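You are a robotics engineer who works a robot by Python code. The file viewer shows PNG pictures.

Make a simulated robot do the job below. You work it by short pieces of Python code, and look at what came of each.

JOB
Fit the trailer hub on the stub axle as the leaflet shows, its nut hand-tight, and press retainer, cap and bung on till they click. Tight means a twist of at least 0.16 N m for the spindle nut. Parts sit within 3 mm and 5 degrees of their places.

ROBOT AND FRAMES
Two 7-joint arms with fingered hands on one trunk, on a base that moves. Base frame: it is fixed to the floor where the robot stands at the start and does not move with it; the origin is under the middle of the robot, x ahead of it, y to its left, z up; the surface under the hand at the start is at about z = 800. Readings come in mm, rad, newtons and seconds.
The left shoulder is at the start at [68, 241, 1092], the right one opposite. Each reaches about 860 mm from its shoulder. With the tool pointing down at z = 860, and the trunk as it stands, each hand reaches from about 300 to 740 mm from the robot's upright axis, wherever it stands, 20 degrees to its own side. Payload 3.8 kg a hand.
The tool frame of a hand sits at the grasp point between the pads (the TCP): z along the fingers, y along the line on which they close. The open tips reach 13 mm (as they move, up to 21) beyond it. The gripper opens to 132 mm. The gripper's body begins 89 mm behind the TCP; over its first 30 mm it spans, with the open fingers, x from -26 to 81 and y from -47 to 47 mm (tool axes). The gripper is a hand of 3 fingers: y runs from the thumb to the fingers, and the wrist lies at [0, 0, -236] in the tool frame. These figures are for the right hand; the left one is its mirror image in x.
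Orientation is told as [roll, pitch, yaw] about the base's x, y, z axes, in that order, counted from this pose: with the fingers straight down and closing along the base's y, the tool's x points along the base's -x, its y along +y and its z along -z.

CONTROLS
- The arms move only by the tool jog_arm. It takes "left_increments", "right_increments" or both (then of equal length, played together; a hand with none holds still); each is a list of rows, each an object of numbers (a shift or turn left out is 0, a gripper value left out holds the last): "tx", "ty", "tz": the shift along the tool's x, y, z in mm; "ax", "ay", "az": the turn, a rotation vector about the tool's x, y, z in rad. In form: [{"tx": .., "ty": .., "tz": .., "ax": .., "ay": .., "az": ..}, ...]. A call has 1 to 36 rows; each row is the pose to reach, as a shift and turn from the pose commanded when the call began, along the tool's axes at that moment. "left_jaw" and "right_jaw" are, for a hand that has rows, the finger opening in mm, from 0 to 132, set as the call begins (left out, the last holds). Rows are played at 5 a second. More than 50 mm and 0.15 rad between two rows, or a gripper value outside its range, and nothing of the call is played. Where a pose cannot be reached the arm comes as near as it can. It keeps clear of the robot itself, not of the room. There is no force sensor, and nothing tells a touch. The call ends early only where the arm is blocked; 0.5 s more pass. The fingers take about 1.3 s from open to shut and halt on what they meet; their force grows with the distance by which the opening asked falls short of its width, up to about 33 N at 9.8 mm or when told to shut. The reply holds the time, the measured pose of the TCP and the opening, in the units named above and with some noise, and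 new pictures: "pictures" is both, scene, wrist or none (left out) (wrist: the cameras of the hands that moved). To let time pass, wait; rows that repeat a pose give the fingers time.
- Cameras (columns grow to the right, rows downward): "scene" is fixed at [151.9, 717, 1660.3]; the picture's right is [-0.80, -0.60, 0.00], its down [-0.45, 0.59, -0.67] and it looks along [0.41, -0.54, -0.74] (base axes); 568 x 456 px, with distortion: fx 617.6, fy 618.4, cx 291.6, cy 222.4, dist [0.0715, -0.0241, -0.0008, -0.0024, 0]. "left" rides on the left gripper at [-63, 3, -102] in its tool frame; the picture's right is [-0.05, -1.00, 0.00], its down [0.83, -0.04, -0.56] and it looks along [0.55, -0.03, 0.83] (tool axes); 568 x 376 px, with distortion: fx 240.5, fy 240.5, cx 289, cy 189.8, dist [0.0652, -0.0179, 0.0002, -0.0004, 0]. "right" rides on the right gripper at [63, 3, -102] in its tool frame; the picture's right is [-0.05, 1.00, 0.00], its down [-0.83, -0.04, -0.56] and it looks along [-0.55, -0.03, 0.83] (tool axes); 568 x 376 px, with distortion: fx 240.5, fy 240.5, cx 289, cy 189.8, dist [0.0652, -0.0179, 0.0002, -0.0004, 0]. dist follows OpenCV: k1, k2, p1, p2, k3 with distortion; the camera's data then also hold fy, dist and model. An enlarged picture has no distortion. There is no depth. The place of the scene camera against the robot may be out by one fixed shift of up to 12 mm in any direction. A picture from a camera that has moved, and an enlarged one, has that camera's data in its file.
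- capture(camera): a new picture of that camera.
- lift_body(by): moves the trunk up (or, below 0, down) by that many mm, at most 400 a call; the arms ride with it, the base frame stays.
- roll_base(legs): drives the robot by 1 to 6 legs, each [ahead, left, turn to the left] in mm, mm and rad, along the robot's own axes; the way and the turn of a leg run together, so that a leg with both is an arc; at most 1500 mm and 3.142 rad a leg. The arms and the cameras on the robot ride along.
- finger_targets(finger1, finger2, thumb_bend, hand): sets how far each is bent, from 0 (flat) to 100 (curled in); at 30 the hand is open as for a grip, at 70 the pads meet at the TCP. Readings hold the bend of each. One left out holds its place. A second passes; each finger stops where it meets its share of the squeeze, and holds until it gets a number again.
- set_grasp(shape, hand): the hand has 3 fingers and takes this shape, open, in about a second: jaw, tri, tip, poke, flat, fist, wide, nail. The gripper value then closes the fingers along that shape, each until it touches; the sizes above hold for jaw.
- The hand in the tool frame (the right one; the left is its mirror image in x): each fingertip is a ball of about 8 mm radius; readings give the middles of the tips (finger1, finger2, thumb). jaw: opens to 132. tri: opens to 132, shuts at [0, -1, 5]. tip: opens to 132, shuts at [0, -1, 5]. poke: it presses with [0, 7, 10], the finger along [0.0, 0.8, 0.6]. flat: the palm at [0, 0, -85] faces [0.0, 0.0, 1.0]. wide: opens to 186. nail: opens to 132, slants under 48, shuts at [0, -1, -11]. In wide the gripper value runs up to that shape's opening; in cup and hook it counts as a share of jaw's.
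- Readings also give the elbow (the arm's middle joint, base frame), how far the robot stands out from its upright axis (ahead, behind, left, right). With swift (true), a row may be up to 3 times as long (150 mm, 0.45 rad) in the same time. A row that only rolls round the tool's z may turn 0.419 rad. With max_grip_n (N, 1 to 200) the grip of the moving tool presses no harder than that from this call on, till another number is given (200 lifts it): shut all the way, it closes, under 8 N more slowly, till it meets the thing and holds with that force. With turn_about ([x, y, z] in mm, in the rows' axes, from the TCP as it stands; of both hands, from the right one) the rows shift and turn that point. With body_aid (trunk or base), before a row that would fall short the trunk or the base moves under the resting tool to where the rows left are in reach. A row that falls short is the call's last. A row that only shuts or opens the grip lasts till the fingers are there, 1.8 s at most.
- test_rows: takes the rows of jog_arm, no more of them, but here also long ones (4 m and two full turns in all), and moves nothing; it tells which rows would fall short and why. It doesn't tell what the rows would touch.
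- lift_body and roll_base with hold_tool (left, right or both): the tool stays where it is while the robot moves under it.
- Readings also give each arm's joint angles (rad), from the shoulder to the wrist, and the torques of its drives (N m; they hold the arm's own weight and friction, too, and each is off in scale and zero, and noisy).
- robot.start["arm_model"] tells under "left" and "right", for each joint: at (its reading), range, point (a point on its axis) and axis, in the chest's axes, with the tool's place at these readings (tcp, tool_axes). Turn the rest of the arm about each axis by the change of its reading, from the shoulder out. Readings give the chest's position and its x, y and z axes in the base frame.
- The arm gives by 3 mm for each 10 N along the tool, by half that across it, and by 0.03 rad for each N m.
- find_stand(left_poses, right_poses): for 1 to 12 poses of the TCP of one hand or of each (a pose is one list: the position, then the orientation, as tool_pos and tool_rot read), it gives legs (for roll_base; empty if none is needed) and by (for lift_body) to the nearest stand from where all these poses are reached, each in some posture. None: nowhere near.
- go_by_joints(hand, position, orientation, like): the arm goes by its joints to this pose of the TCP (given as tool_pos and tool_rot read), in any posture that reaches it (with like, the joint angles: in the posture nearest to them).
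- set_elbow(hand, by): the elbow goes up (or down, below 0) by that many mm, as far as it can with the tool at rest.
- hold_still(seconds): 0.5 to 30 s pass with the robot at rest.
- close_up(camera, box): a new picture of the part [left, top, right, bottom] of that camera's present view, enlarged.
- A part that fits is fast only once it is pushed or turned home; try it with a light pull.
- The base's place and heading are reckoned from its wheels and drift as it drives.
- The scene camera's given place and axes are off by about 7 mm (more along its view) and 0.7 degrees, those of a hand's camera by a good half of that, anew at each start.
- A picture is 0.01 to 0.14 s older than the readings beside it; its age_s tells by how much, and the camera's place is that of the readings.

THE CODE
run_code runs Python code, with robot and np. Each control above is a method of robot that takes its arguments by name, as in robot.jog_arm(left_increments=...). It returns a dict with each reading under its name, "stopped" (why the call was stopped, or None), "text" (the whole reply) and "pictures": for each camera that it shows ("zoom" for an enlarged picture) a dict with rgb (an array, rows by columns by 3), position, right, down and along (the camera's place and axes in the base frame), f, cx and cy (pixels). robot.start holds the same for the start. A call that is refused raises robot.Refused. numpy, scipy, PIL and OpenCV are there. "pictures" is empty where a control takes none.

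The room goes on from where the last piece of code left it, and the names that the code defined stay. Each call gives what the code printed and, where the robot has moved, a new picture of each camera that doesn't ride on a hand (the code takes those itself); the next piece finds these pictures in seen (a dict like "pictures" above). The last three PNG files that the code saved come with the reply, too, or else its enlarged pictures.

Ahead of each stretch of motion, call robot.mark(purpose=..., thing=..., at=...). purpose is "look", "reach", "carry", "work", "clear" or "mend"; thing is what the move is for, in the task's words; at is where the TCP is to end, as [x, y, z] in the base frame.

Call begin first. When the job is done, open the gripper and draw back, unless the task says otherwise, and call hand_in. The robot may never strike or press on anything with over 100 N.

Request:
begin()

```text
The code runs in /workdir/runs/start0.
clock: 0.0
left_tool_pos: [257.3, 269.8, 1156.1]
left_tool_rot: [0.0, 0.001, 0.0]
left_width: 132.1
left_shape: jaw
left_bend: [30.0, 30.0, 30.0]
left_fingertips: [[-12.6, 74.6, 4.9], [12.1, 73.8, 5.6], [-0.1, -75.0, 4.4]]
left_joint angles: [0.798, 2.248, 0.449, 2.122, -0.559, 1.805, -0.627]
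left_joint torques: [3.67, 9.99, 3.28, -4.42, 0.0, 0.04, -0.08]
left_elbow: [76.6, 489.5, 1296.5]
right_tool_pos: [503.6, -51.9, 987.6]
right_tool_rot: [0.002, -0.001, -0.001]
right_width: 131.9
right_shape: jaw
right_bend: [30.0, 30.0, 30.0]
right_fingertips: [[12.2, 73.5, 4.4], [-12.0, 74.7, 5.5], [0.1, -75.2, 4.2]]
right_joint angles: [1.857, 0.707, -0.873, 1.59, 1.553, -1.96, -0.295]
right_joint torques: [16.0, 3.96, 5.44, 1.38, -0.03, -0.11, -0.05]
right_elbow: [395.2, -305.8, 1111.4]
trunk travel left (down, up): [-400.0, 82.0]
robot x, y, heading: [1.4, 0.6, 0.005]
stands out: [550.0, 280.0, 568.0, 378.0]
chest position: [33.2, 0.3, 1100.5]
chest axes: [[0.9148, 0.0, -0.4039], [0.0, 1.0, 0.0], [0.4039, 0.0, 0.9148]]
at 0 s; pictures: scene
```

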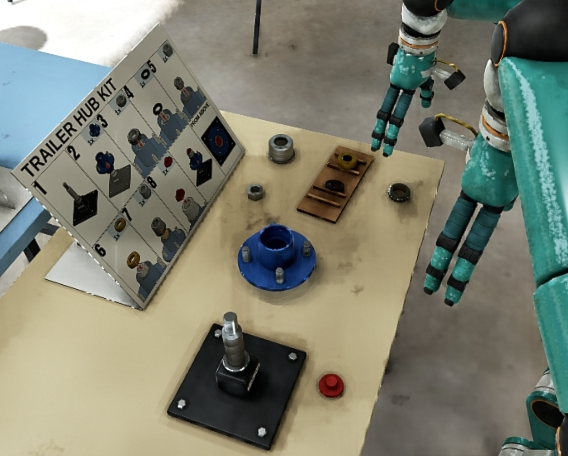

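```python
from PIL import Image
import json
def save(p,name):
    Image.fromarray(np.asarray(p['rgb']).astype(np.uint8)).save(name)
print(robot.start.keys())
r=robot.close_up(camera='scene',box=[0,10,260,310]); save(r['pictures']['zoom'],'leaf.png'); print({k:v for k,v in r['pictures']['zoom'].items() if k!='rgb'}, r['pictures']['zoom']['rgb'].shape)
r=robot.capture(camera='right'); save(r['pictures']['right'],'r.png'); print({k:v for k,v in r['pictures']['right'].items() if k!='rgb'})
r=robot.capture(camera='left'); save(r['pictures']['left'],'l.png')
print(robot.start['arm_model'])
```

```text
dict_keys(['stopped', 'text', 'clock', 'left_tool_pos', 'left_tool_rot', 'left_width', 'left_shape', 'left_bend', 'left_fingertips', 'left_joint angles', 'left_joint torques', 'left_elbow', 'right_tool_pos', 'right_tool_rot', 'right_width', 'right_shape', 'right_bend', 'right_fingertips', 'right_joint angles', 'right_joint torques', 'right_elbow', 'trunk travel left (down, up)', 'robot x, y, heading', 'stands out', 'chest position', 'chest axes', 'pictures', 'arm_model'])
{'position': array([ 151.9,  717. , 1660.3]), 'right': array([-0.7968, -0.6043,  0.    ]), 'down': array([-0.4473,  0.5898, -0.6723]), 'along': array([ 0.4063, -0.5357, -0.7403]), 'f': 940.5, 'cx': 446.2, 'cy': 320.0, 'age_s': 0.04} (453, 568, 3)
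{'position': array([ 440.3,  -47.8, 1089.7]), 'right': array([ 0.0507,  0.9987, -0.0011]), 'down': array([ 0.8294, -0.0415,  0.5572]), 'along': array([ 0.5564, -0.0292, -0.8304]), 'f': 240.5, 'cx': 289.0, 'cy': 189.8, 'fy': 240.5, 'dist': array([ 0.0652, -0.0179,  0.0002, -0.0004,  0.    ]), 'model': 'radial', 'age_s': 0.049}
{'left': {'at': [0.79814, 2.24746, 0.44768, 2.1218, -0.55833, 1.80397, -0.62622], 'range': [[-1.15192, 2.96706], [-0.40143, 2.56563], [-2.56563, 2.56563], [0.03491, 2.51327], [-2.86234, 2.86234], [-2.00713, 2.00713], [-3.00197, 3.00197]], 'point': [[20.0, 173.9, 0.0], [34.6, 241.1, 5.9], [9.1, 319.7, 56.2], [-40.2, 490.4, 198.3], [-0.8, 429.3, 266.5], [85.9, 269.8, 355.9], [108.1, 269.7, 305.6]], 'axis': [[0.0, -0.9553, -0.2955], [0.698, -0.2116, 0.6841], [0.2633, -0.8125, -0.52], [0.9025, 0.398, -0.1649], [-0.4283, 0.7882, -0.4418], [0.7411, 0.5862, 0.3273], [-0.4041, 0.0001, 0.9147]], 'slides': [False, False, False, False, False, False, False], 'tcp': [181.4, 269.7, 139.7], 'tool_axes': [[-0.9147, -0.0002, -0.4041], [-0.0002, 1.0, -0.0002], [0.4041, -0.0001, -0.9147]]}, 'right': {'at': [1.85616, 0.70756, -0.87336, 1.59034, 1.55352, -1.95913, -0.29548], 'range': [[-1.15192, 2.96706], [-0.40143, 2.56563], [-2.56563, 2.56563], [0.03491, 2.51327], [-2.86234, 2.86234], [-2.00713, 2.00713], [-3.00197, 3.00197]], 'point': [[20.0, -173.9, 0.0], [39.6, -235.2, 25.0], [124.8, -264.4, 60.2], [326.9, -306.6, 156.0], [361.9, -230.8, 210.4], [380.8, -51.6, 302.6], [403.1, -51.6, 252.3]], 'axis': [[0.0, -0.9553, 0.2955], [0.2815, -0.2836, -0.9167], [0.8809, -0.3023, 0.3641], [-0.4601, -0.3672, 0.8084], [0.0935, 0.8854, 0.4554], [0.8748, -0.2914, 0.3869], [0.4045, -0.0001, -0.9146]], 'slides': [False, False, False, False, False, False, False], 'tcp': [476.4, -51.6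, 86.4], 'tool_axes': [[-0.9146, 0.0002, -0.4045], [0.0002, 1.0, 0.0], [0.4045, -0.0001, -0.9146]]}}
at 0 s; pictures: leaf.png, r.png, l.png
```

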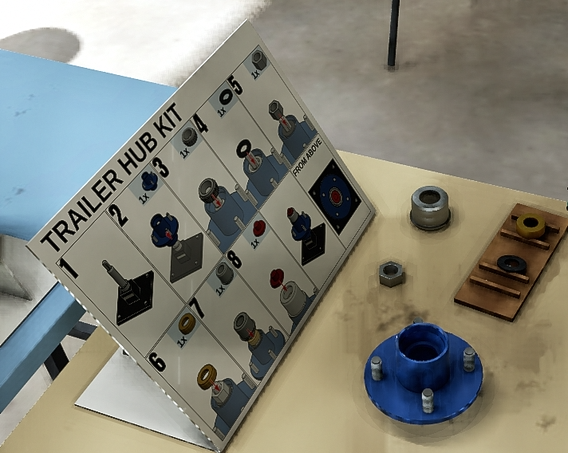

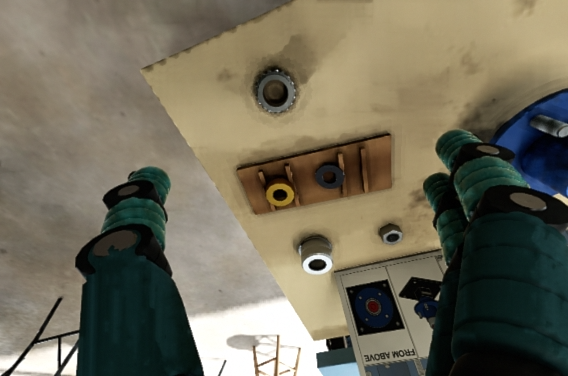

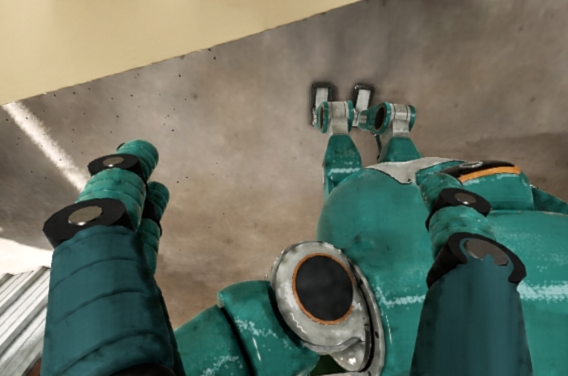

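```python
import cv2
def proj(p,X):
    X=np.atleast_2d(np.array(X,float))-p['position']
    z=X@p['along']; x=X@p['right']/z; y=X@p['down']/z
    if 'dist' in p and p['dist'] is not None:
        k1,k2,p1,p2,k3=p['dist']; r2=x*x+y*y; d=1+k1*r2+k2*r2**2+k3*r2**3
        x,y=x*d+2*p1*x*y+p2*(r2+2*x*x), y*d+p1*(r2+2*y*y)+2*p2*x*y
    return np.c_[x*p['f']+p['cx'], y*p.get('fy',p['f'])+p['cy']]
def ray(p,u,v):
    if 'dist' in p and p['dist'] is not None:
        K=np.array([[p['f'],0,p['cx']],[0,p.get('fy',p['f']),p['cy']],[0,0,1.]])
        x,y=cv2.undistortPoints(np.array([[[u,v]]],float),K,np.array(p['dist'],float))[0,0]
    else:
        x=(u-p['cx'])/p['f']; y=(v-p['cy'])/p.get('fy',p['f'])
    d=p['along']+x*p['right']+y*p['down']
    return d/np.linalg.norm(d)
def onz(p,u,v,z):
    d=ray(p,u,v); return p['position']+d*(z-p['position'][2])/d[2]
def zoom(cam,box,name=None):
    p=robot.close_up(camera=cam,box=[float(b) for b in box])['pictures']['zoom']
    if name: save(p,name)
    return p
S0=robot.capture(camera='scene')['pictures']['scene']
print({k:v for k,v in S0.items() if k!='rgb'})
ZL=zoom('scene',[0,10,260,310])
corn=[(27,246),(248,19),(377,213),(222,452)]
dirs=[ray(ZL,*c) for c in corn]
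# homography onto rectangle
W,H=1500,1000
src=np.float32(corn); dst=np.float32([[0,0],[W,0],[W,H],[0,H]])
Hm=cv2.getPerspectiveTransform(dst,src)
gx,gy=np.meshgrid(np.arange(W),np.arange(H))
P=np.stack([gx,gy,np.ones_like(gx)],-1).reshape(-1,3)@Hm.T; P=P[:,:2]/P[:,2:]
D=ZL['along']+((P[:,0]-ZL['cx'])/ZL['f'])[:,None]*ZL['right']+((P[:,1]-ZL['cy'])/ZL['f'])[:,None]*ZL['down']
X=ZL['position']+D*1000
out=np.zeros((H*W,3)); wt=np.zeros(H*W)
for x0 in [5,85,160]:
  for y0 in [15,75,135,195,245]:
    z=zoom('scene',[x0,y0,x0+95,y0+76])
    uv=proj(z,X).astype(np.float32); h,w=z['rgb'].shape[:2]
    m=np.clip(np.minimum(np.minimum(uv[:,0],w-1-uv[:,0]),np.minimum(uv[:,1],h-1-uv[:,1])),0,30)
    im=cv2.remap(z['rgb'],uv[:,0].reshape(H,W),uv[:,1].reshape(H,W),cv2.INTER_CUBIC).reshape(-1,3)
    out+=im*m[:,None]; wt+=m
out=(out/np.maximum(wt,1e-6)[:,None]).reshape(H,W,3)
out=np.clip(out*1.5,0,255).astype(np.uint8)
Image.fromarray(out).save('leafrect.png')
```

```text
{'position': array([ 151.9,  717. , 1660.3]), 'right': array([-0.7968, -0.6043,  0.    ]), 'down': array([-0.4473,  0.5898, -0.6723]), 'along': array([ 0.4063, -0.5357, -0.7403]), 'f': 617.6, 'cx': 291.6, 'cy': 222.4, 'fy': 618.4, 'dist': array([ 0.0715, -0.0241, -0.0008, -0.0024,  0.    ]), 'model': 'radial', 'age_s': 0.04}
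at 0 s; pictures: leafrect.png
```

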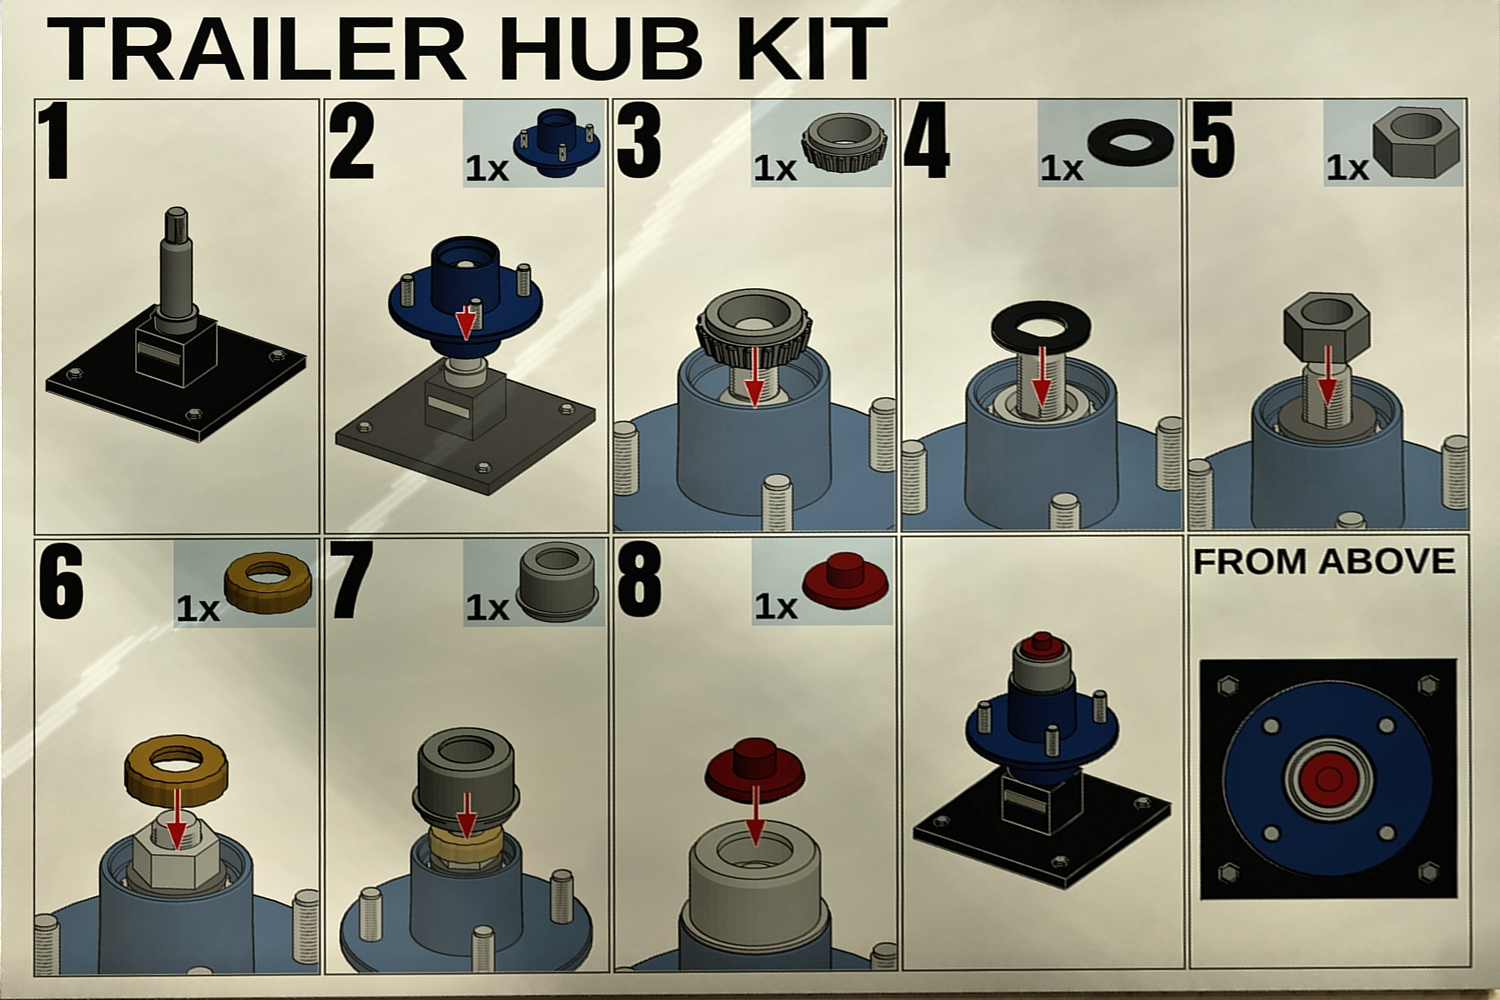

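```python
def mosaic(ps,name,cols=2,gain=1.0,gamma=1.0):
    ims=[np.asarray(p['rgb'] if isinstance(p,dict) else p) for p in ps]
    h=max(i.shape[0] for i in ims); w=max(i.shape[1] for i in ims)
    rows=(len(ims)+cols-1)//cols
    M=np.zeros((rows*h,cols*w,3),np.uint8)
    for k,i in enumerate(ims):
        M[(k//cols)*h:(k//cols)*h+i.shape[0],(k%cols)*w:(k%cols)*w+i.shape[1]]=np.clip(255*(i/255.*gain)**gamma,0,255)
    Image.fromarray(M).save(name)
def zc(cam,u,v,w):
    asp=456/568 if cam=='scene' else 376/568
    W_,H_=(568,456) if cam=='scene' else (568,376)
    u=min(max(u,w/2),W_-w/2); v=min(max(v,w*asp/2),H_-w*asp/2)
    return zoom(cam,[u-w/2,v-w*asp/2,u+w/2,v+w*asp/2])
Zs={}
Zs['sp']=zc('scene',236,352,110); Zs['hub']=zc('scene',277,258,110); Zs['rack']=zc('scene',335,180,110); Zs['capnut']=zc('scene',270,168,95); Zs['bear']=zc('scene',398,192,60); Zs['bung']=zc('scene',331,385,60)
mosaic(list(Zs.values()),'a.png',3,gamma=0.75)
Zr={}
Zr['bear']=zc('right',276,90,95); Zr['rack']=zc('right',305,185,120); Zr['cap']=zc('right',316,255,95); Zr['nut']=zc('right',391,234,60)
mosaic(list(Zr.values()),'b.png',2,gamma=0.75)
Image.fromarray(out[90:540,600:1480]).resize((1760,900),Image.LANCZOS).save('c.png')
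```

```text
at 0 s; pictures: a.png, b.png, c.png
```

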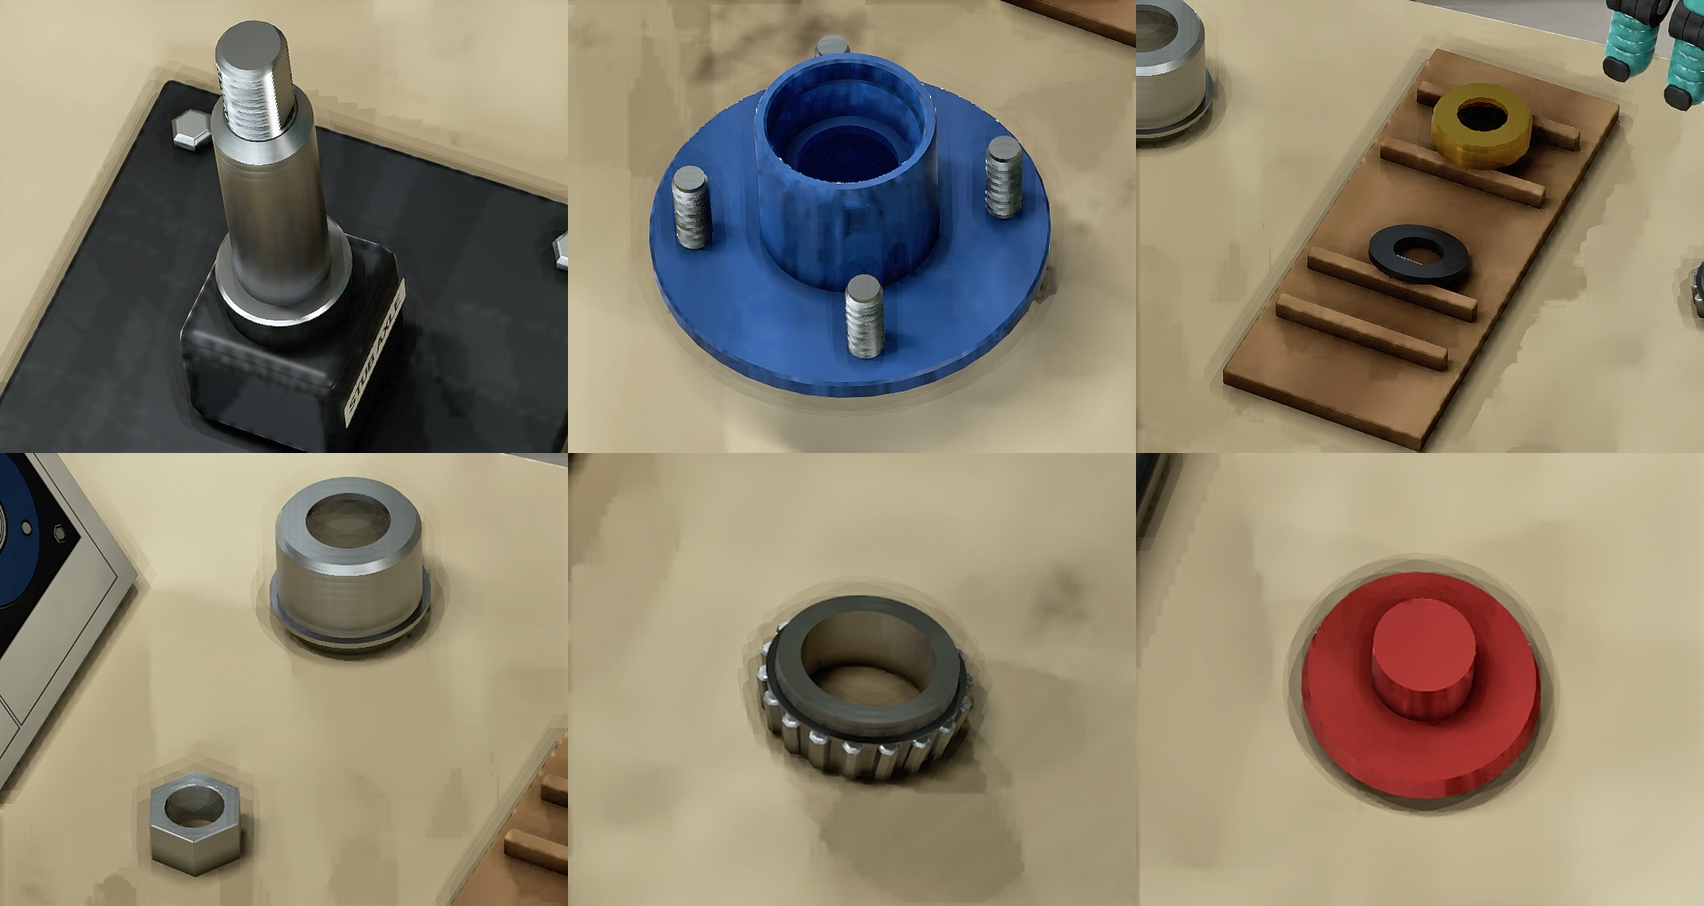

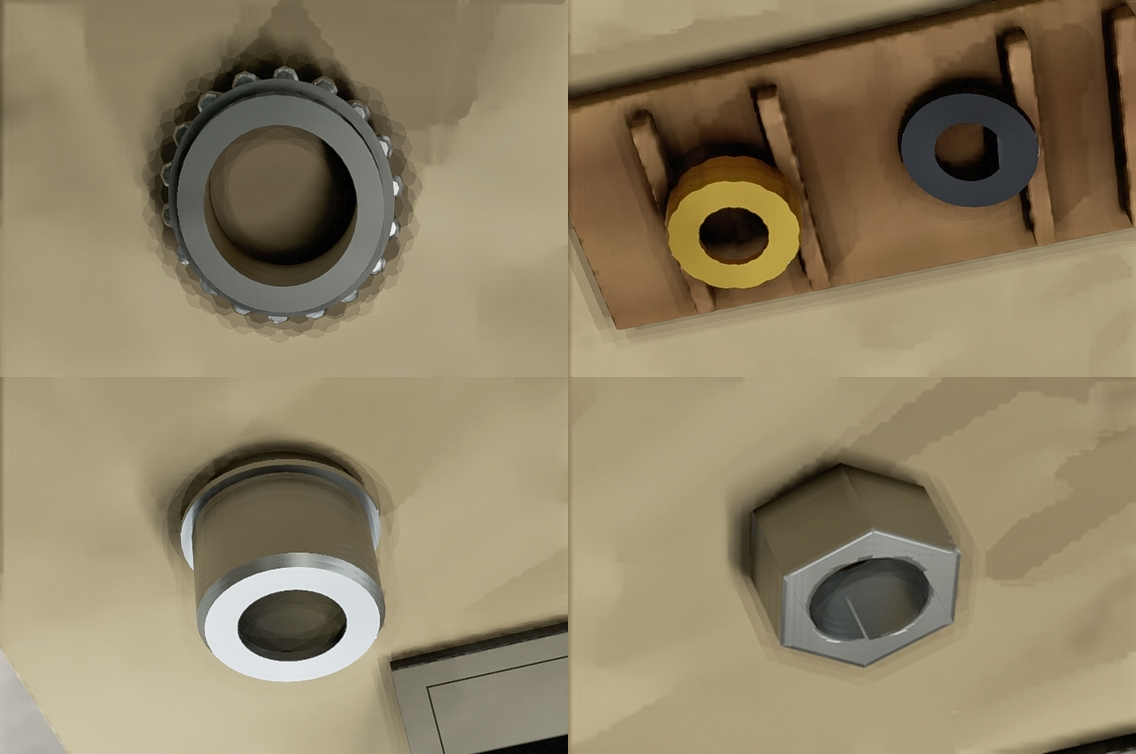

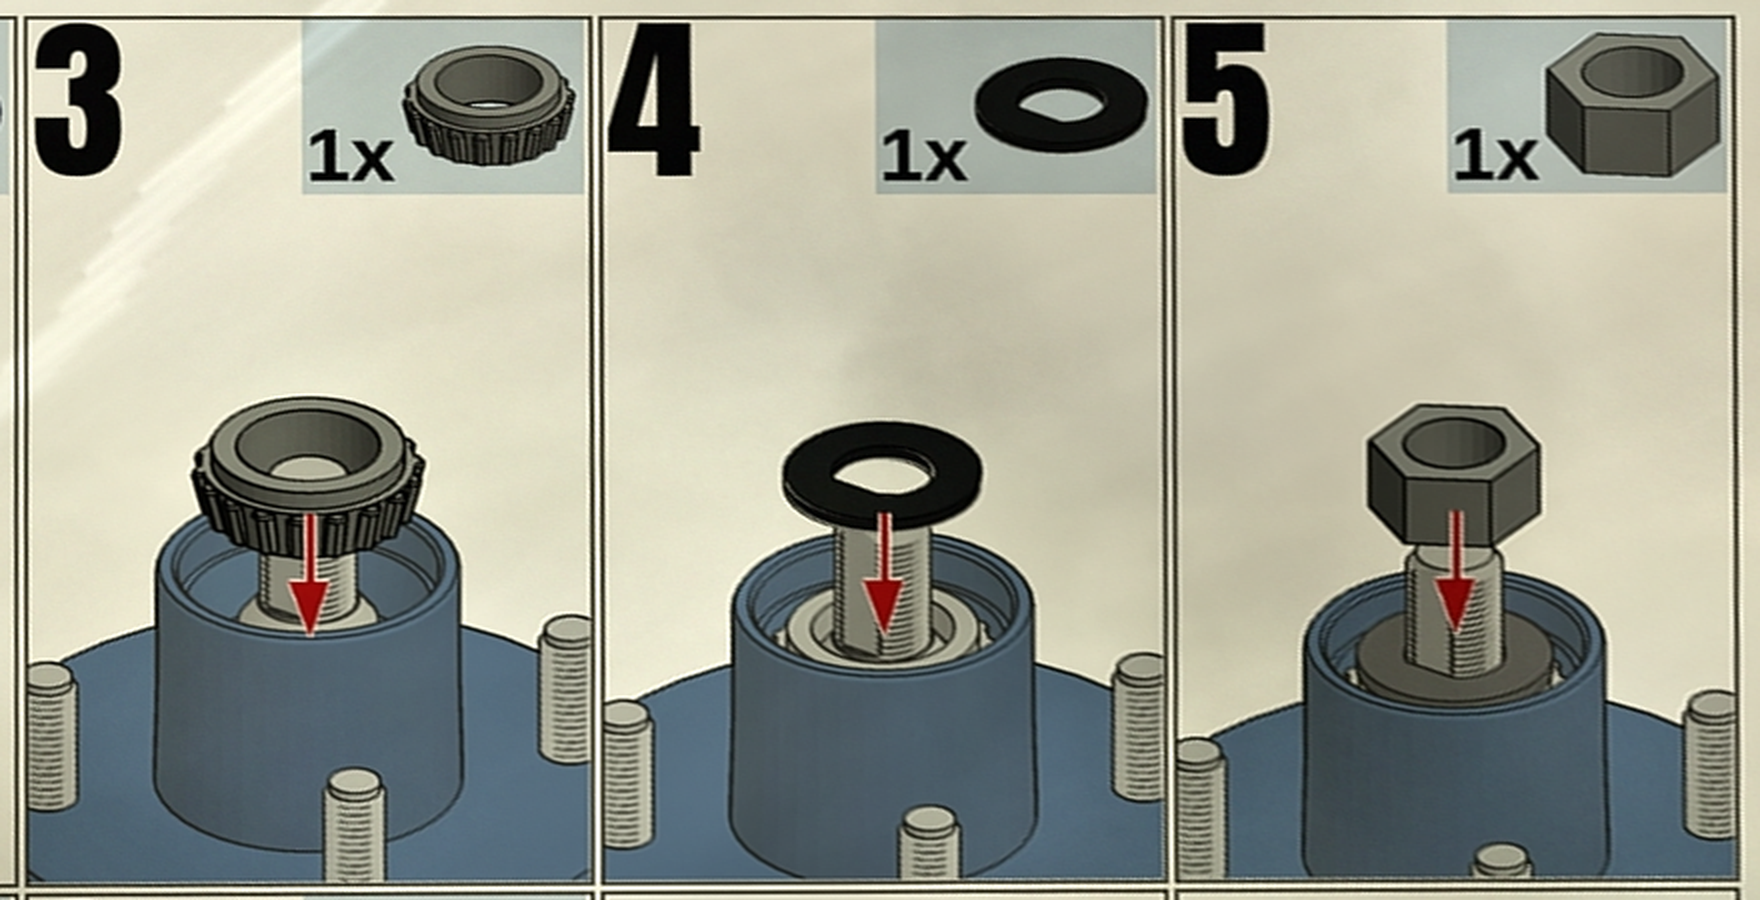

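```python
def tri(obs):
    A=np.zeros((3,3)); b=np.zeros(3)
    rs=[]
    for p,u,v in obs:
        d=ray(p,u,v); M=np.eye(3)-np.outer(d,d); A+=M; b+=M@p['position']; rs.append((M,p['position']))
    X=np.linalg.solve(A,b)
    return X.round(1),[np.round(M@(X-o),1) for M,o in rs]
print('bear top',tri([(Zs['bear'],868-568,657-453),(Zr['bear'],281,202)]))
print('ret top',tri([(Zs['rack'],1482-1136,114),(Zr['rack'],734-568,234)]))
print('washer top',tri([(Zs['rack'],1418-1136,251),(Zr['rack'],970-568,151)]))
print('cap top',tri([(Zs['capnut'],348,520-453),(Zr['cap'],292,625-377)]))
print('nut top',tri([(Zs['capnut'],195,806-453),(Zr['nut'],870-568,598-377)]))
print('rack corner',tri([(Zs['rack'],1437-1136,49),(Zr['rack'],619-568,329)]))
R0=robot.capture(camera='right')['pictures']['right']
print('table corner',tri([(S0,445,160),(R0,141,69)]))
for n,(p,u,v) in dict(bung=(Zs['bung'],1421-1136,686-453),sp=(Zs['sp'],250,48),hub=(Zs['hub'],845-568,120)).items():
    for z in [800,810,870,880,900,920,940,960]: print(n,onz(p,u,v,z).round(1))
for uv in [(214,323),(306,351),(270,450),(167,412)]: print(onz(S0,*uv,808).round(1))
```

```text
bear top (array([491.1, -64.1, 841.7]), [array([1.4, 0.3, 0.3]), array([-1.4, -0.3, -0.3])])
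ret top (array([609.7, -67.8, 850.7]), [array([-1.8,  0.3, -1.3]), array([ 1.8, -0.3,  1.3])])
washer top (array([596. ,  -5.8, 835.5]), [array([-1.1,  0.1, -0.7]), array([ 1.1, -0.1,  0.7])])
cap top (array([737.8, -22.1, 855.8]), [array([-2.5,  1.2, -3. ]), array([ 2.5, -1.2,  3. ])])
nut top (array([711. ,  92.4, 829.9]), [array([-2.1,  0.6, -1.9]), array([ 2.1, -0.6,  1.9])])
rack corner (array([ 654.9, -105.7,  832.8]), [array([-2. ,  0.5, -1.8]), array([ 2. , -0.5,  1.8])])
table corner (array([ 464.1, -185.4,  842.7]), [array([ 3.8,  1.8, -0.6]), array([-3.8, -1.8,  0.6])])
bung [375.  323.7 800. ]
bung [372.4 328.2 810. ]
bung [356.8 355.7 870. ]
bung [354.2 360.2 880. ]
bung [349.1 369.4 900. ]
bung [343.9 378.5 920. ]
bung [338.7 387.7 940. ]
bung [333.5 396.8 960. ]
sp [578.3 323.9 800. ]
sp [573.4 328.5 810. ]
sp [543.6 355.9 870. ]
sp [538.7 360.5 880. ]
sp [528.8 369.6 900. ]
sp [518.8 378.8 920. ]
sp [508.9 387.9 940. ]
sp [499. 397. 960.]
hub [625.1 141.5 800. ]
hub [619.6 148.2 810. ]
hub [586.6 188.3 870. ]
hub [581.1 195.  880. ]
hub [570.1 208.4 900. ]
hub [559.1 221.8 920. ]
hub [548.1 235.1 940. ]
hub [537.1 248.5 960. ]
[586.9 351.3 808. ]
[437.6 302.9 808. ]
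[385.7 457.9 808. ]
[539.4 504.1 808. ]
at 0 s; pictures: none, as the robot has not moved
```

```python
from scipy.spatial.transform import Rotation as Rot
R00=np.diag([-1.,1,-1])
def Rtool(rpy): return Rot.from_euler('xyz',rpy).as_matrix()@R00
st=robot.start
def tips(r,h='right'):
    return np.array(r[h+'_tool_pos'])+np.array(r[h+'_fingertips'])@Rtool(r[h+'_tool_rot']).T
def draw(p,X,col=(255,0,0),img=None,r=2):
    im=np.ascontiguousarray(p['rgb'].copy()) if img is None else img
    for u,v in proj(p,X):
        if abs(u)<5000 and abs(v)<5000: cv2.circle(im,(int(round(u*16)),int(round(v*16))),int(r*16),col,1,cv2.LINE_AA,4)
    return im
def drawball(p,X,rad=8,col=(255,0,0),img=None):
    im=np.ascontiguousarray(p['rgb'].copy()) if img is None else img
    for x in np.atleast_2d(X):
        d=x-p['position']; d/=np.linalg.norm(d); a=np.cross(d,[0.3,0.1,1]); a/=np.linalg.norm(a); b=np.cross(d,a)
        t=np.linspace(0,2*np.pi,40)[:,None]
        im=draw(p,x+rad*(a*np.cos(t)+b*np.sin(t)),col,im,0.5)
    return im
TR=tips(st,'right'); TL=tips(st,'left')
print(TR,TL,proj(S0,TR),proj(S0,TL),proj(R0,TR))
Zf=[zc('scene',385,140,70),zc('scene',425,95,70),zc('scene',440,285,80),zc('right',150,185,100),zc('right',450,170,130)]
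mosaic([drawball(z,np.r_[TR,TL]) for z in Zf],'a.png',3,gamma=0.75)
r=robot.capture(camera='scene'); print(r.keys())
```

```text
[[ 491.47777383   21.62081198  983.33481083]
 [ 515.68004942   22.79880789  982.26141357]
 [ 503.42915905 -127.09131636  983.24951068]] [[ 269.8950937   344.4        1151.18740245]
 [ 245.19440605  343.6        1150.5121028 ]
 [ 257.39559995  194.8        1151.6999022 ]] [[383.07040356 156.91763826]
 [370.05805247 151.86614632]
 [421.66113652 109.06695961]] [[421.58423767 291.62735567]
 [443.96160891 303.85903791]
 [497.1785187  210.55504195]] [[443.51560037 147.55513565]
 [430.32684628 189.29493538]
 [140.79240276 182.66127335]]
dict_keys(['stopped', 'text', 'taken', 'pictures'])
at 0 s; pictures: a.png
```

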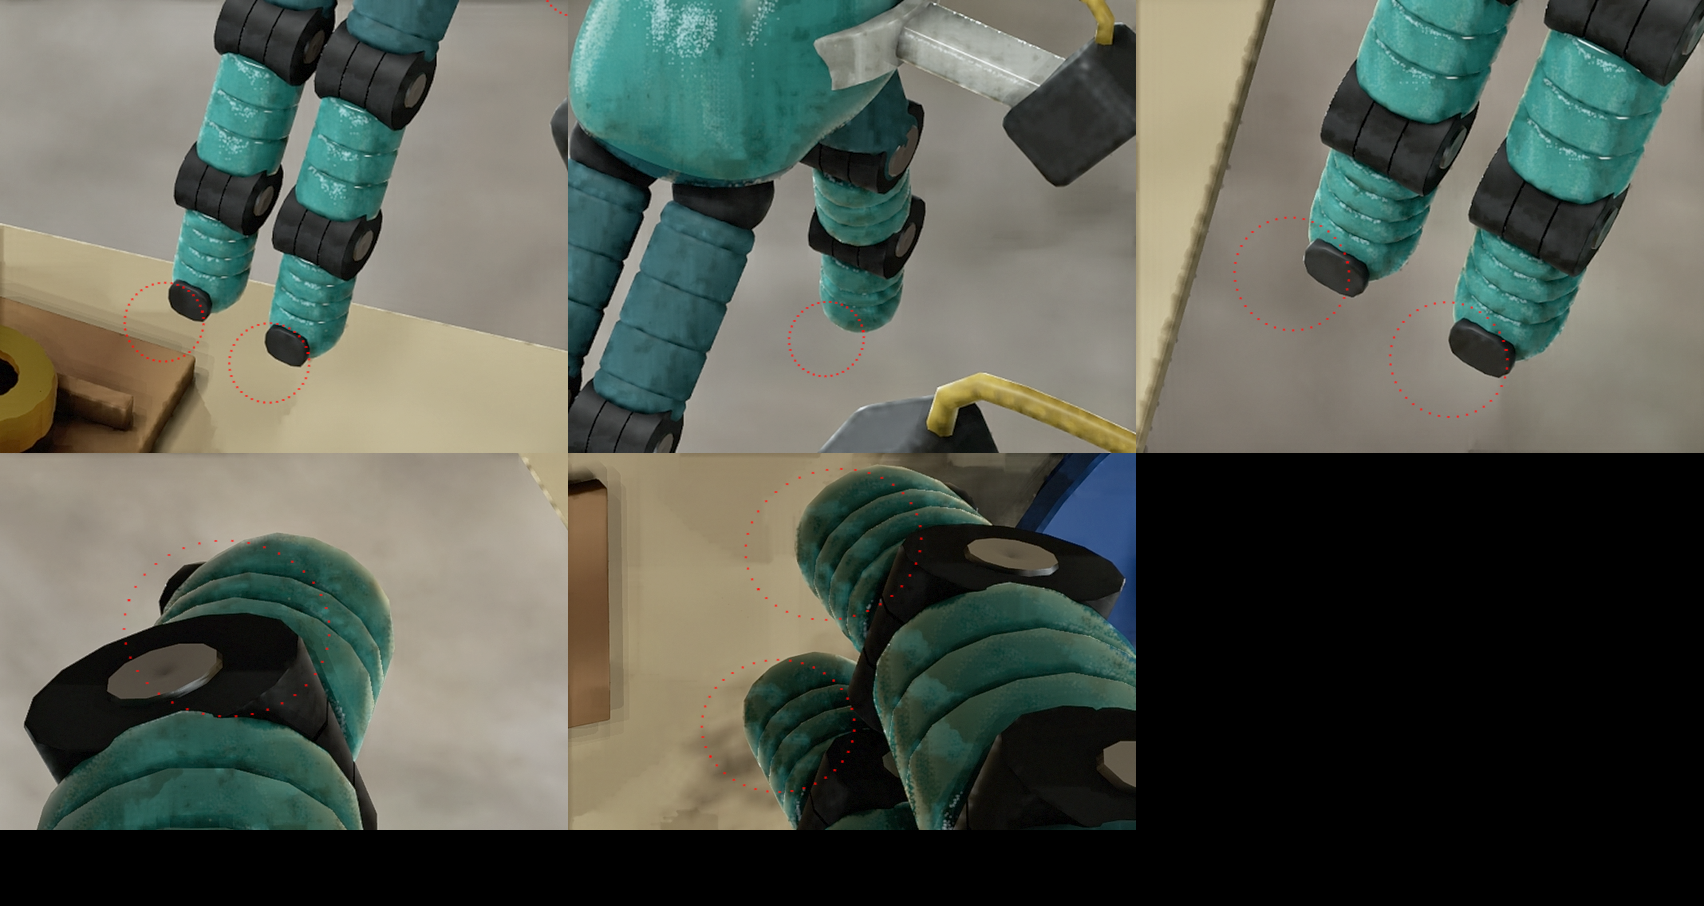

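```python
Zc=[zc('scene',440,165,50),zc('scene',238,150,50),zc('scene',320,210,60),zc('right',150,72,70),zc('right',345,275,70),zc('right',378,162,110),zc('right',255,190,110),zc('right',315,335,70),zc('scene',350,152,60)]
mosaic(Zc,'a.png',3,gamma=0.75)
```

```text
at 0 s; pictures: a.png
```

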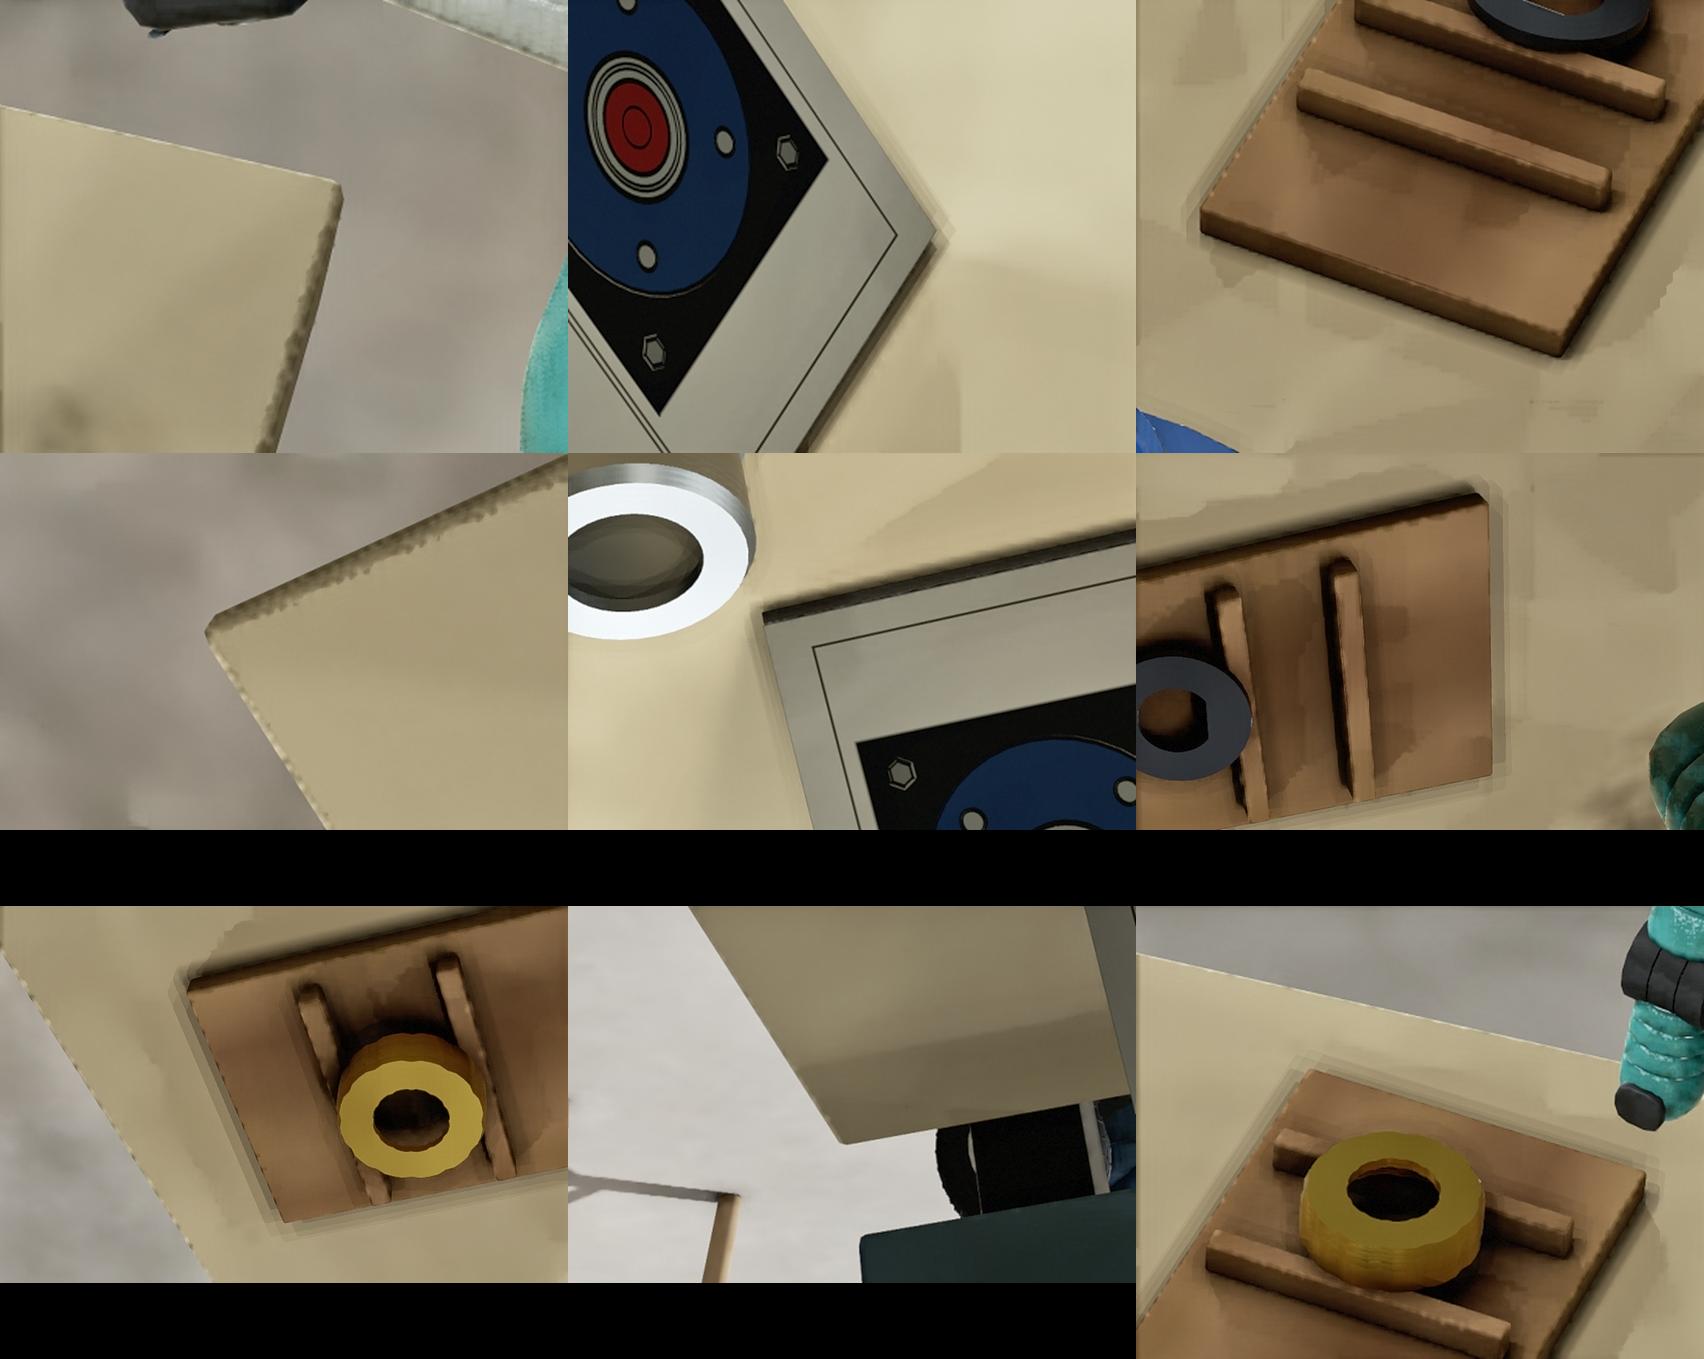

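```python
from scipy.optimize import least_squares
def axes(p):
    M=np.c_[p['right'],p['down'],p['along']]; U,_,Vt=np.linalg.svd(M); return U@Vt
def corr(p,c):
    q=dict(p); A=axes(p); B=A@Rot.from_rotvec(c[3:6]).as_matrix()
    q['position']=p['position']+A@c[:3]; q['right'],q['down'],q['along']=B.T
    return q
obs0={ # name: list of (cam,pic,u,v)
'tab':[('s',Zc[0],342,186),('r',Zc[3],207,625-453)],
'lf1':[('s',Zc[1],896-568,235),('r',Zc[4],813-568,647-453)],
'lf2':[('s',Zc[1],828-568,159),('r',Zc[4],856-568,743-453)],
'lf3':[('s',Zc[1],787-568,152),('r',Zc[4],902-568,774-453)],
'lf4':[('s',Zc[1],725-568,141),('r',Zc[4],973-568,821-453)],
'lf5':[('s',Zc[1],647-568,256),('r',Zc[4],1127-568,791-453)],
'rk1':[('s',Zc[2],1201-1136,207),('r',Zc[5],1491-1136,774-453)],
'rk2':[('s',Zc[2],1562-1136,332),('r',Zc[5],1488-1136,503-453)],
'rk3':[('s',Zc[8],1313-1136,1070-906),('r',Zc[6],285,1222-906)],
'rk4':[('s',Zc[8],1645-1136,1172-906),('r',Zc[6],188,992-906)],
'bear':[('s',Zs['bear'],868-568,657-453),('r',Zr['bear'],281,202)],
'ret':[('s',Zc[8],1393-1136,1189-906),('r',Zc[6],411,1120-906)],
'wash':[('s',Zs['rack'],1418-1136,251),('r',Zr['rack'],970-568,150)],
'cap':[('s',Zs['capnut'],348,520-453),('r',Zr['cap'],292,625-377)],
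'nut':[('s',Zs['capnut'],195,806-453),('r',Zr['nut'],870-568,598-377)]}
known=[('s',Zf[0],215,278,TR[1]),('s',Zf[0],312,322,TR[0]),('s',Zf[1],861-568,292,TR[2]),('s',Zf[2],1365-1136,235,TL[0]),('s',Zf[2],1510-1136,315,TL[1]),
('r',Zf[3],298,622-453,TR[2]),('r',Zf[4],890-568,545-453,TR[0]),('r',Zf[4],822-568,722-453,TR[1])]
def miss(q,u,v,X):
    d=ray(q,u,v); e=X-q['position']; e=e-d*(e@d); return np.array([e@q['right'],e@q['down']])
names=list(obs0)
def res(x):
    C={'s':x[:6],'r':x[6:12]}; P=x[12:].reshape(-1,3); o=[]
    for n,X in zip(names,P):
        for c,p,u,v in obs0[n]: o+=list(miss(corr(p,C[c]),u,v,X)/(0.5 if n!='tab' else 1.0))
    for c,p,u,v,X in known: o+=list(miss(corr(p,C[c]),u,v,X)/1.2)
    o+=list(x[:3]/9)+list(x[3:6]/0.008)+list(x[6:9]/3)+list(x[9:12]/0.005)
    zz=[P[names.index(k)][2] for k in ['rk1','rk2','rk3','rk4']]; o+=list((np.array(zz)-np.mean(zz))/0.5)
    return np.array(o)
x0=np.r_[np.zeros(12),np.concatenate([tri([o[1:] for o in obs0[n]])[0] for n in names])]
s=least_squares(res,x0,x_scale=np.r_[[1]*3,[.001]*3,[1]*3,[.001]*3,np.ones(len(x0)-12)])
np.set_printoptions(suppress=True,precision=3,linewidth=160)
print(s.x[:12],s.cost); P0=dict(zip(names,s.x[12:].reshape(-1,3)))
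for n in names: print(n,P0[n].round(1))
print(s.fun.round(1))
CS=s.x[:6].copy(); CR=s.x[6:12].copy()
```

```text
[-9.306  1.592  0.432 -0.006  0.     0.004 -5.081  0.675  1.476  0.001  0.     0.004] 9.79455770298673
tab [ 473.4 -211.3  800.5]
lf1 [819.1  19.7 810.1]
lf2 [828.   26.3 828.2]
lf3 [829.7  35.  835. ]
lf4 [832.   47.9 845.1]
lf5 [823.2  78.8 844.9]
rk1 [634.   79.3 807.7]
rk2 [556.6  64.4 808. ]
rk3 [ 670.8 -115.3  808.1]
rk4 [ 594.1 -130.4  808.1]
bear [498.9 -69.8 817.5]
ret [623.6 -74.4 827.8]
wash [607.2  -7.6 815.4]
cap [752.1 -24.9 839.3]
nut [723.   94.2 815.2]
[-0.1 -0.  -0.  -0.  -0.1 -0.3  0.1 -0.3 -0.1 -0.2  0.1 -0.3 -0.  -0.2  0.  -0.2  0.   0.1 -0.   0.1 -0.  -0.1  0.  -0.1  0.4 -0.3  0.5  0.3  0.2  0.2 -0.1
  0.3 -0.7 -0.5 -0.2 -1.  -0.3  0.2 -0.3 -0.2  0.7  0.3  0.2  0.8  0.   0.  -0.   0.1  0.4  0.4 -0.   0.6  0.   0.1 -0.   0.1  0.2  0.3 -0.   0.4 -1.6  0.1
 -0.1 -0.4  0.5  0.4 -1.  -0.5  0.5  0.  -1.3  0.2 -0.4 -1.   0.2 -0.4 -1.   0.2  0.  -0.8  0.1  0.5 -1.7  0.2  0.5  0.2  0.1  0.8 -0.5  0.1  0.3  0.2]
at 0 s; pictures: none, as the robot has not moved
```

```python
from scipy.ndimage import map_coordinates, gaussian_filter
def circ(c,r,n=(0,0,1),t=None):
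    if t is None: t=np.linspace(0,2*np.pi,72,endpoint=False)
    n=np.array(n,float); n/=np.linalg.norm(n); a=np.array([1.,0,0])-n*n[0]; a/=np.linalg.norm(a); b=np.cross(n,a)
    return np.array(c,float)+r*(np.cos(t)[:,None]*a+np.sin(t)[:,None]*b)
def fit_pts(q,pts,z):
    X=np.array([onz(q,u,v,z) for u,v in pts])[:,:2]
    s=np.linalg.lstsq(np.c_[2*X,np.ones(len(X))],(X**2).sum(1),rcond=None)[0]
    r=np.sqrt(s[2]+s[0]**2+s[1]**2); return s[:2].round(2),round(r,2),np.round(np.std(np.linalg.norm(X-s[:2],axis=1)),2)
cs=lambda p:corr(p,CS); cr=lambda p:corr(p,CR)
def width(q,u1,u2,v,z): return np.linalg.norm(onz(q,u1,v,z)-onz(q,u2,v,z)).round(1)
for uv in [(214,323),(306,351),(270,450),(167,412)]: print('plate',onz(cs(S0),*uv,808).round(1))
for uv in [(445,160),(400,320),(362,455)]: print('edge',onz(cs(S0),*uv,800).round(1))
print('bear',width(cr(Zr['bear']),178,385,202,817.5),width(cr(Zr['bear']),205,357,202,817.5),width(cr(Zr['bear']),162,402,195,812))
print('ret',width(cr(Zr['rack']),668-568,801-568,234,828),width(cr(Zr['rack']),698-568,770-568,234,828))
print('wash',width(cr(Zr['rack']),902-568,1039-568,150,815.4),width(cr(Zr['rack']),934-568,998-568,150,815.4))
print('cap',width(cr(Zr['cap']),198,386,615-377,837),width(cr(Zr['cap']),237,347,625-377,839),width(cr(Zr['cap']),181,380,525-377,807))
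for uv in [(873,528),(960,549),(954,624),(865,667),(780,646),(784,575)]: print('nut',onz(cr(Zr['nut']),uv[0]-568,uv[1]-377,815.2).round(1))
Zp=[zc('scene',232,327,45),zc('scene',236,365,60),zc('scene',218,335,40),zc('scene',296,355,40),zc('scene',264,436,40),zc('scene',178,406,40)]
mosaic(Zp,'a.png',3,gamma=0.6)
Zh=[zc('right',520,135,100),zc('scene',277,243,60),zc('scene',335,186,40),zc('right',329,176,50)]
mosaic(Zh,'b.png',2,gamma=0.6)
```

```text
plate [588.7 363.6 808. ]
plate [440. 316. 808.]
plate [389.3 470.  808. ]
plate [542.4 515.5 808. ]
edge [ 475.8 -215.4  800. ]
edge [353.7 173.8 800. ]
edge [285.1 396.3 800. ]
bear 36.8 27.0 43.4
ret 37.0 20.1
wash 38.1 17.8
cap 49.5 28.9 55.7
nut [706.9  91.8 815.2]
nut [712.4 106.8 815.2]
nut [729.6 109.3 815.2]
nut [739.2  96.3 815.2]
nut [733.3  81.  815.2]
nut [716.7  79.1 815.2]
at 0 s; pictures: a.png, b.png
```

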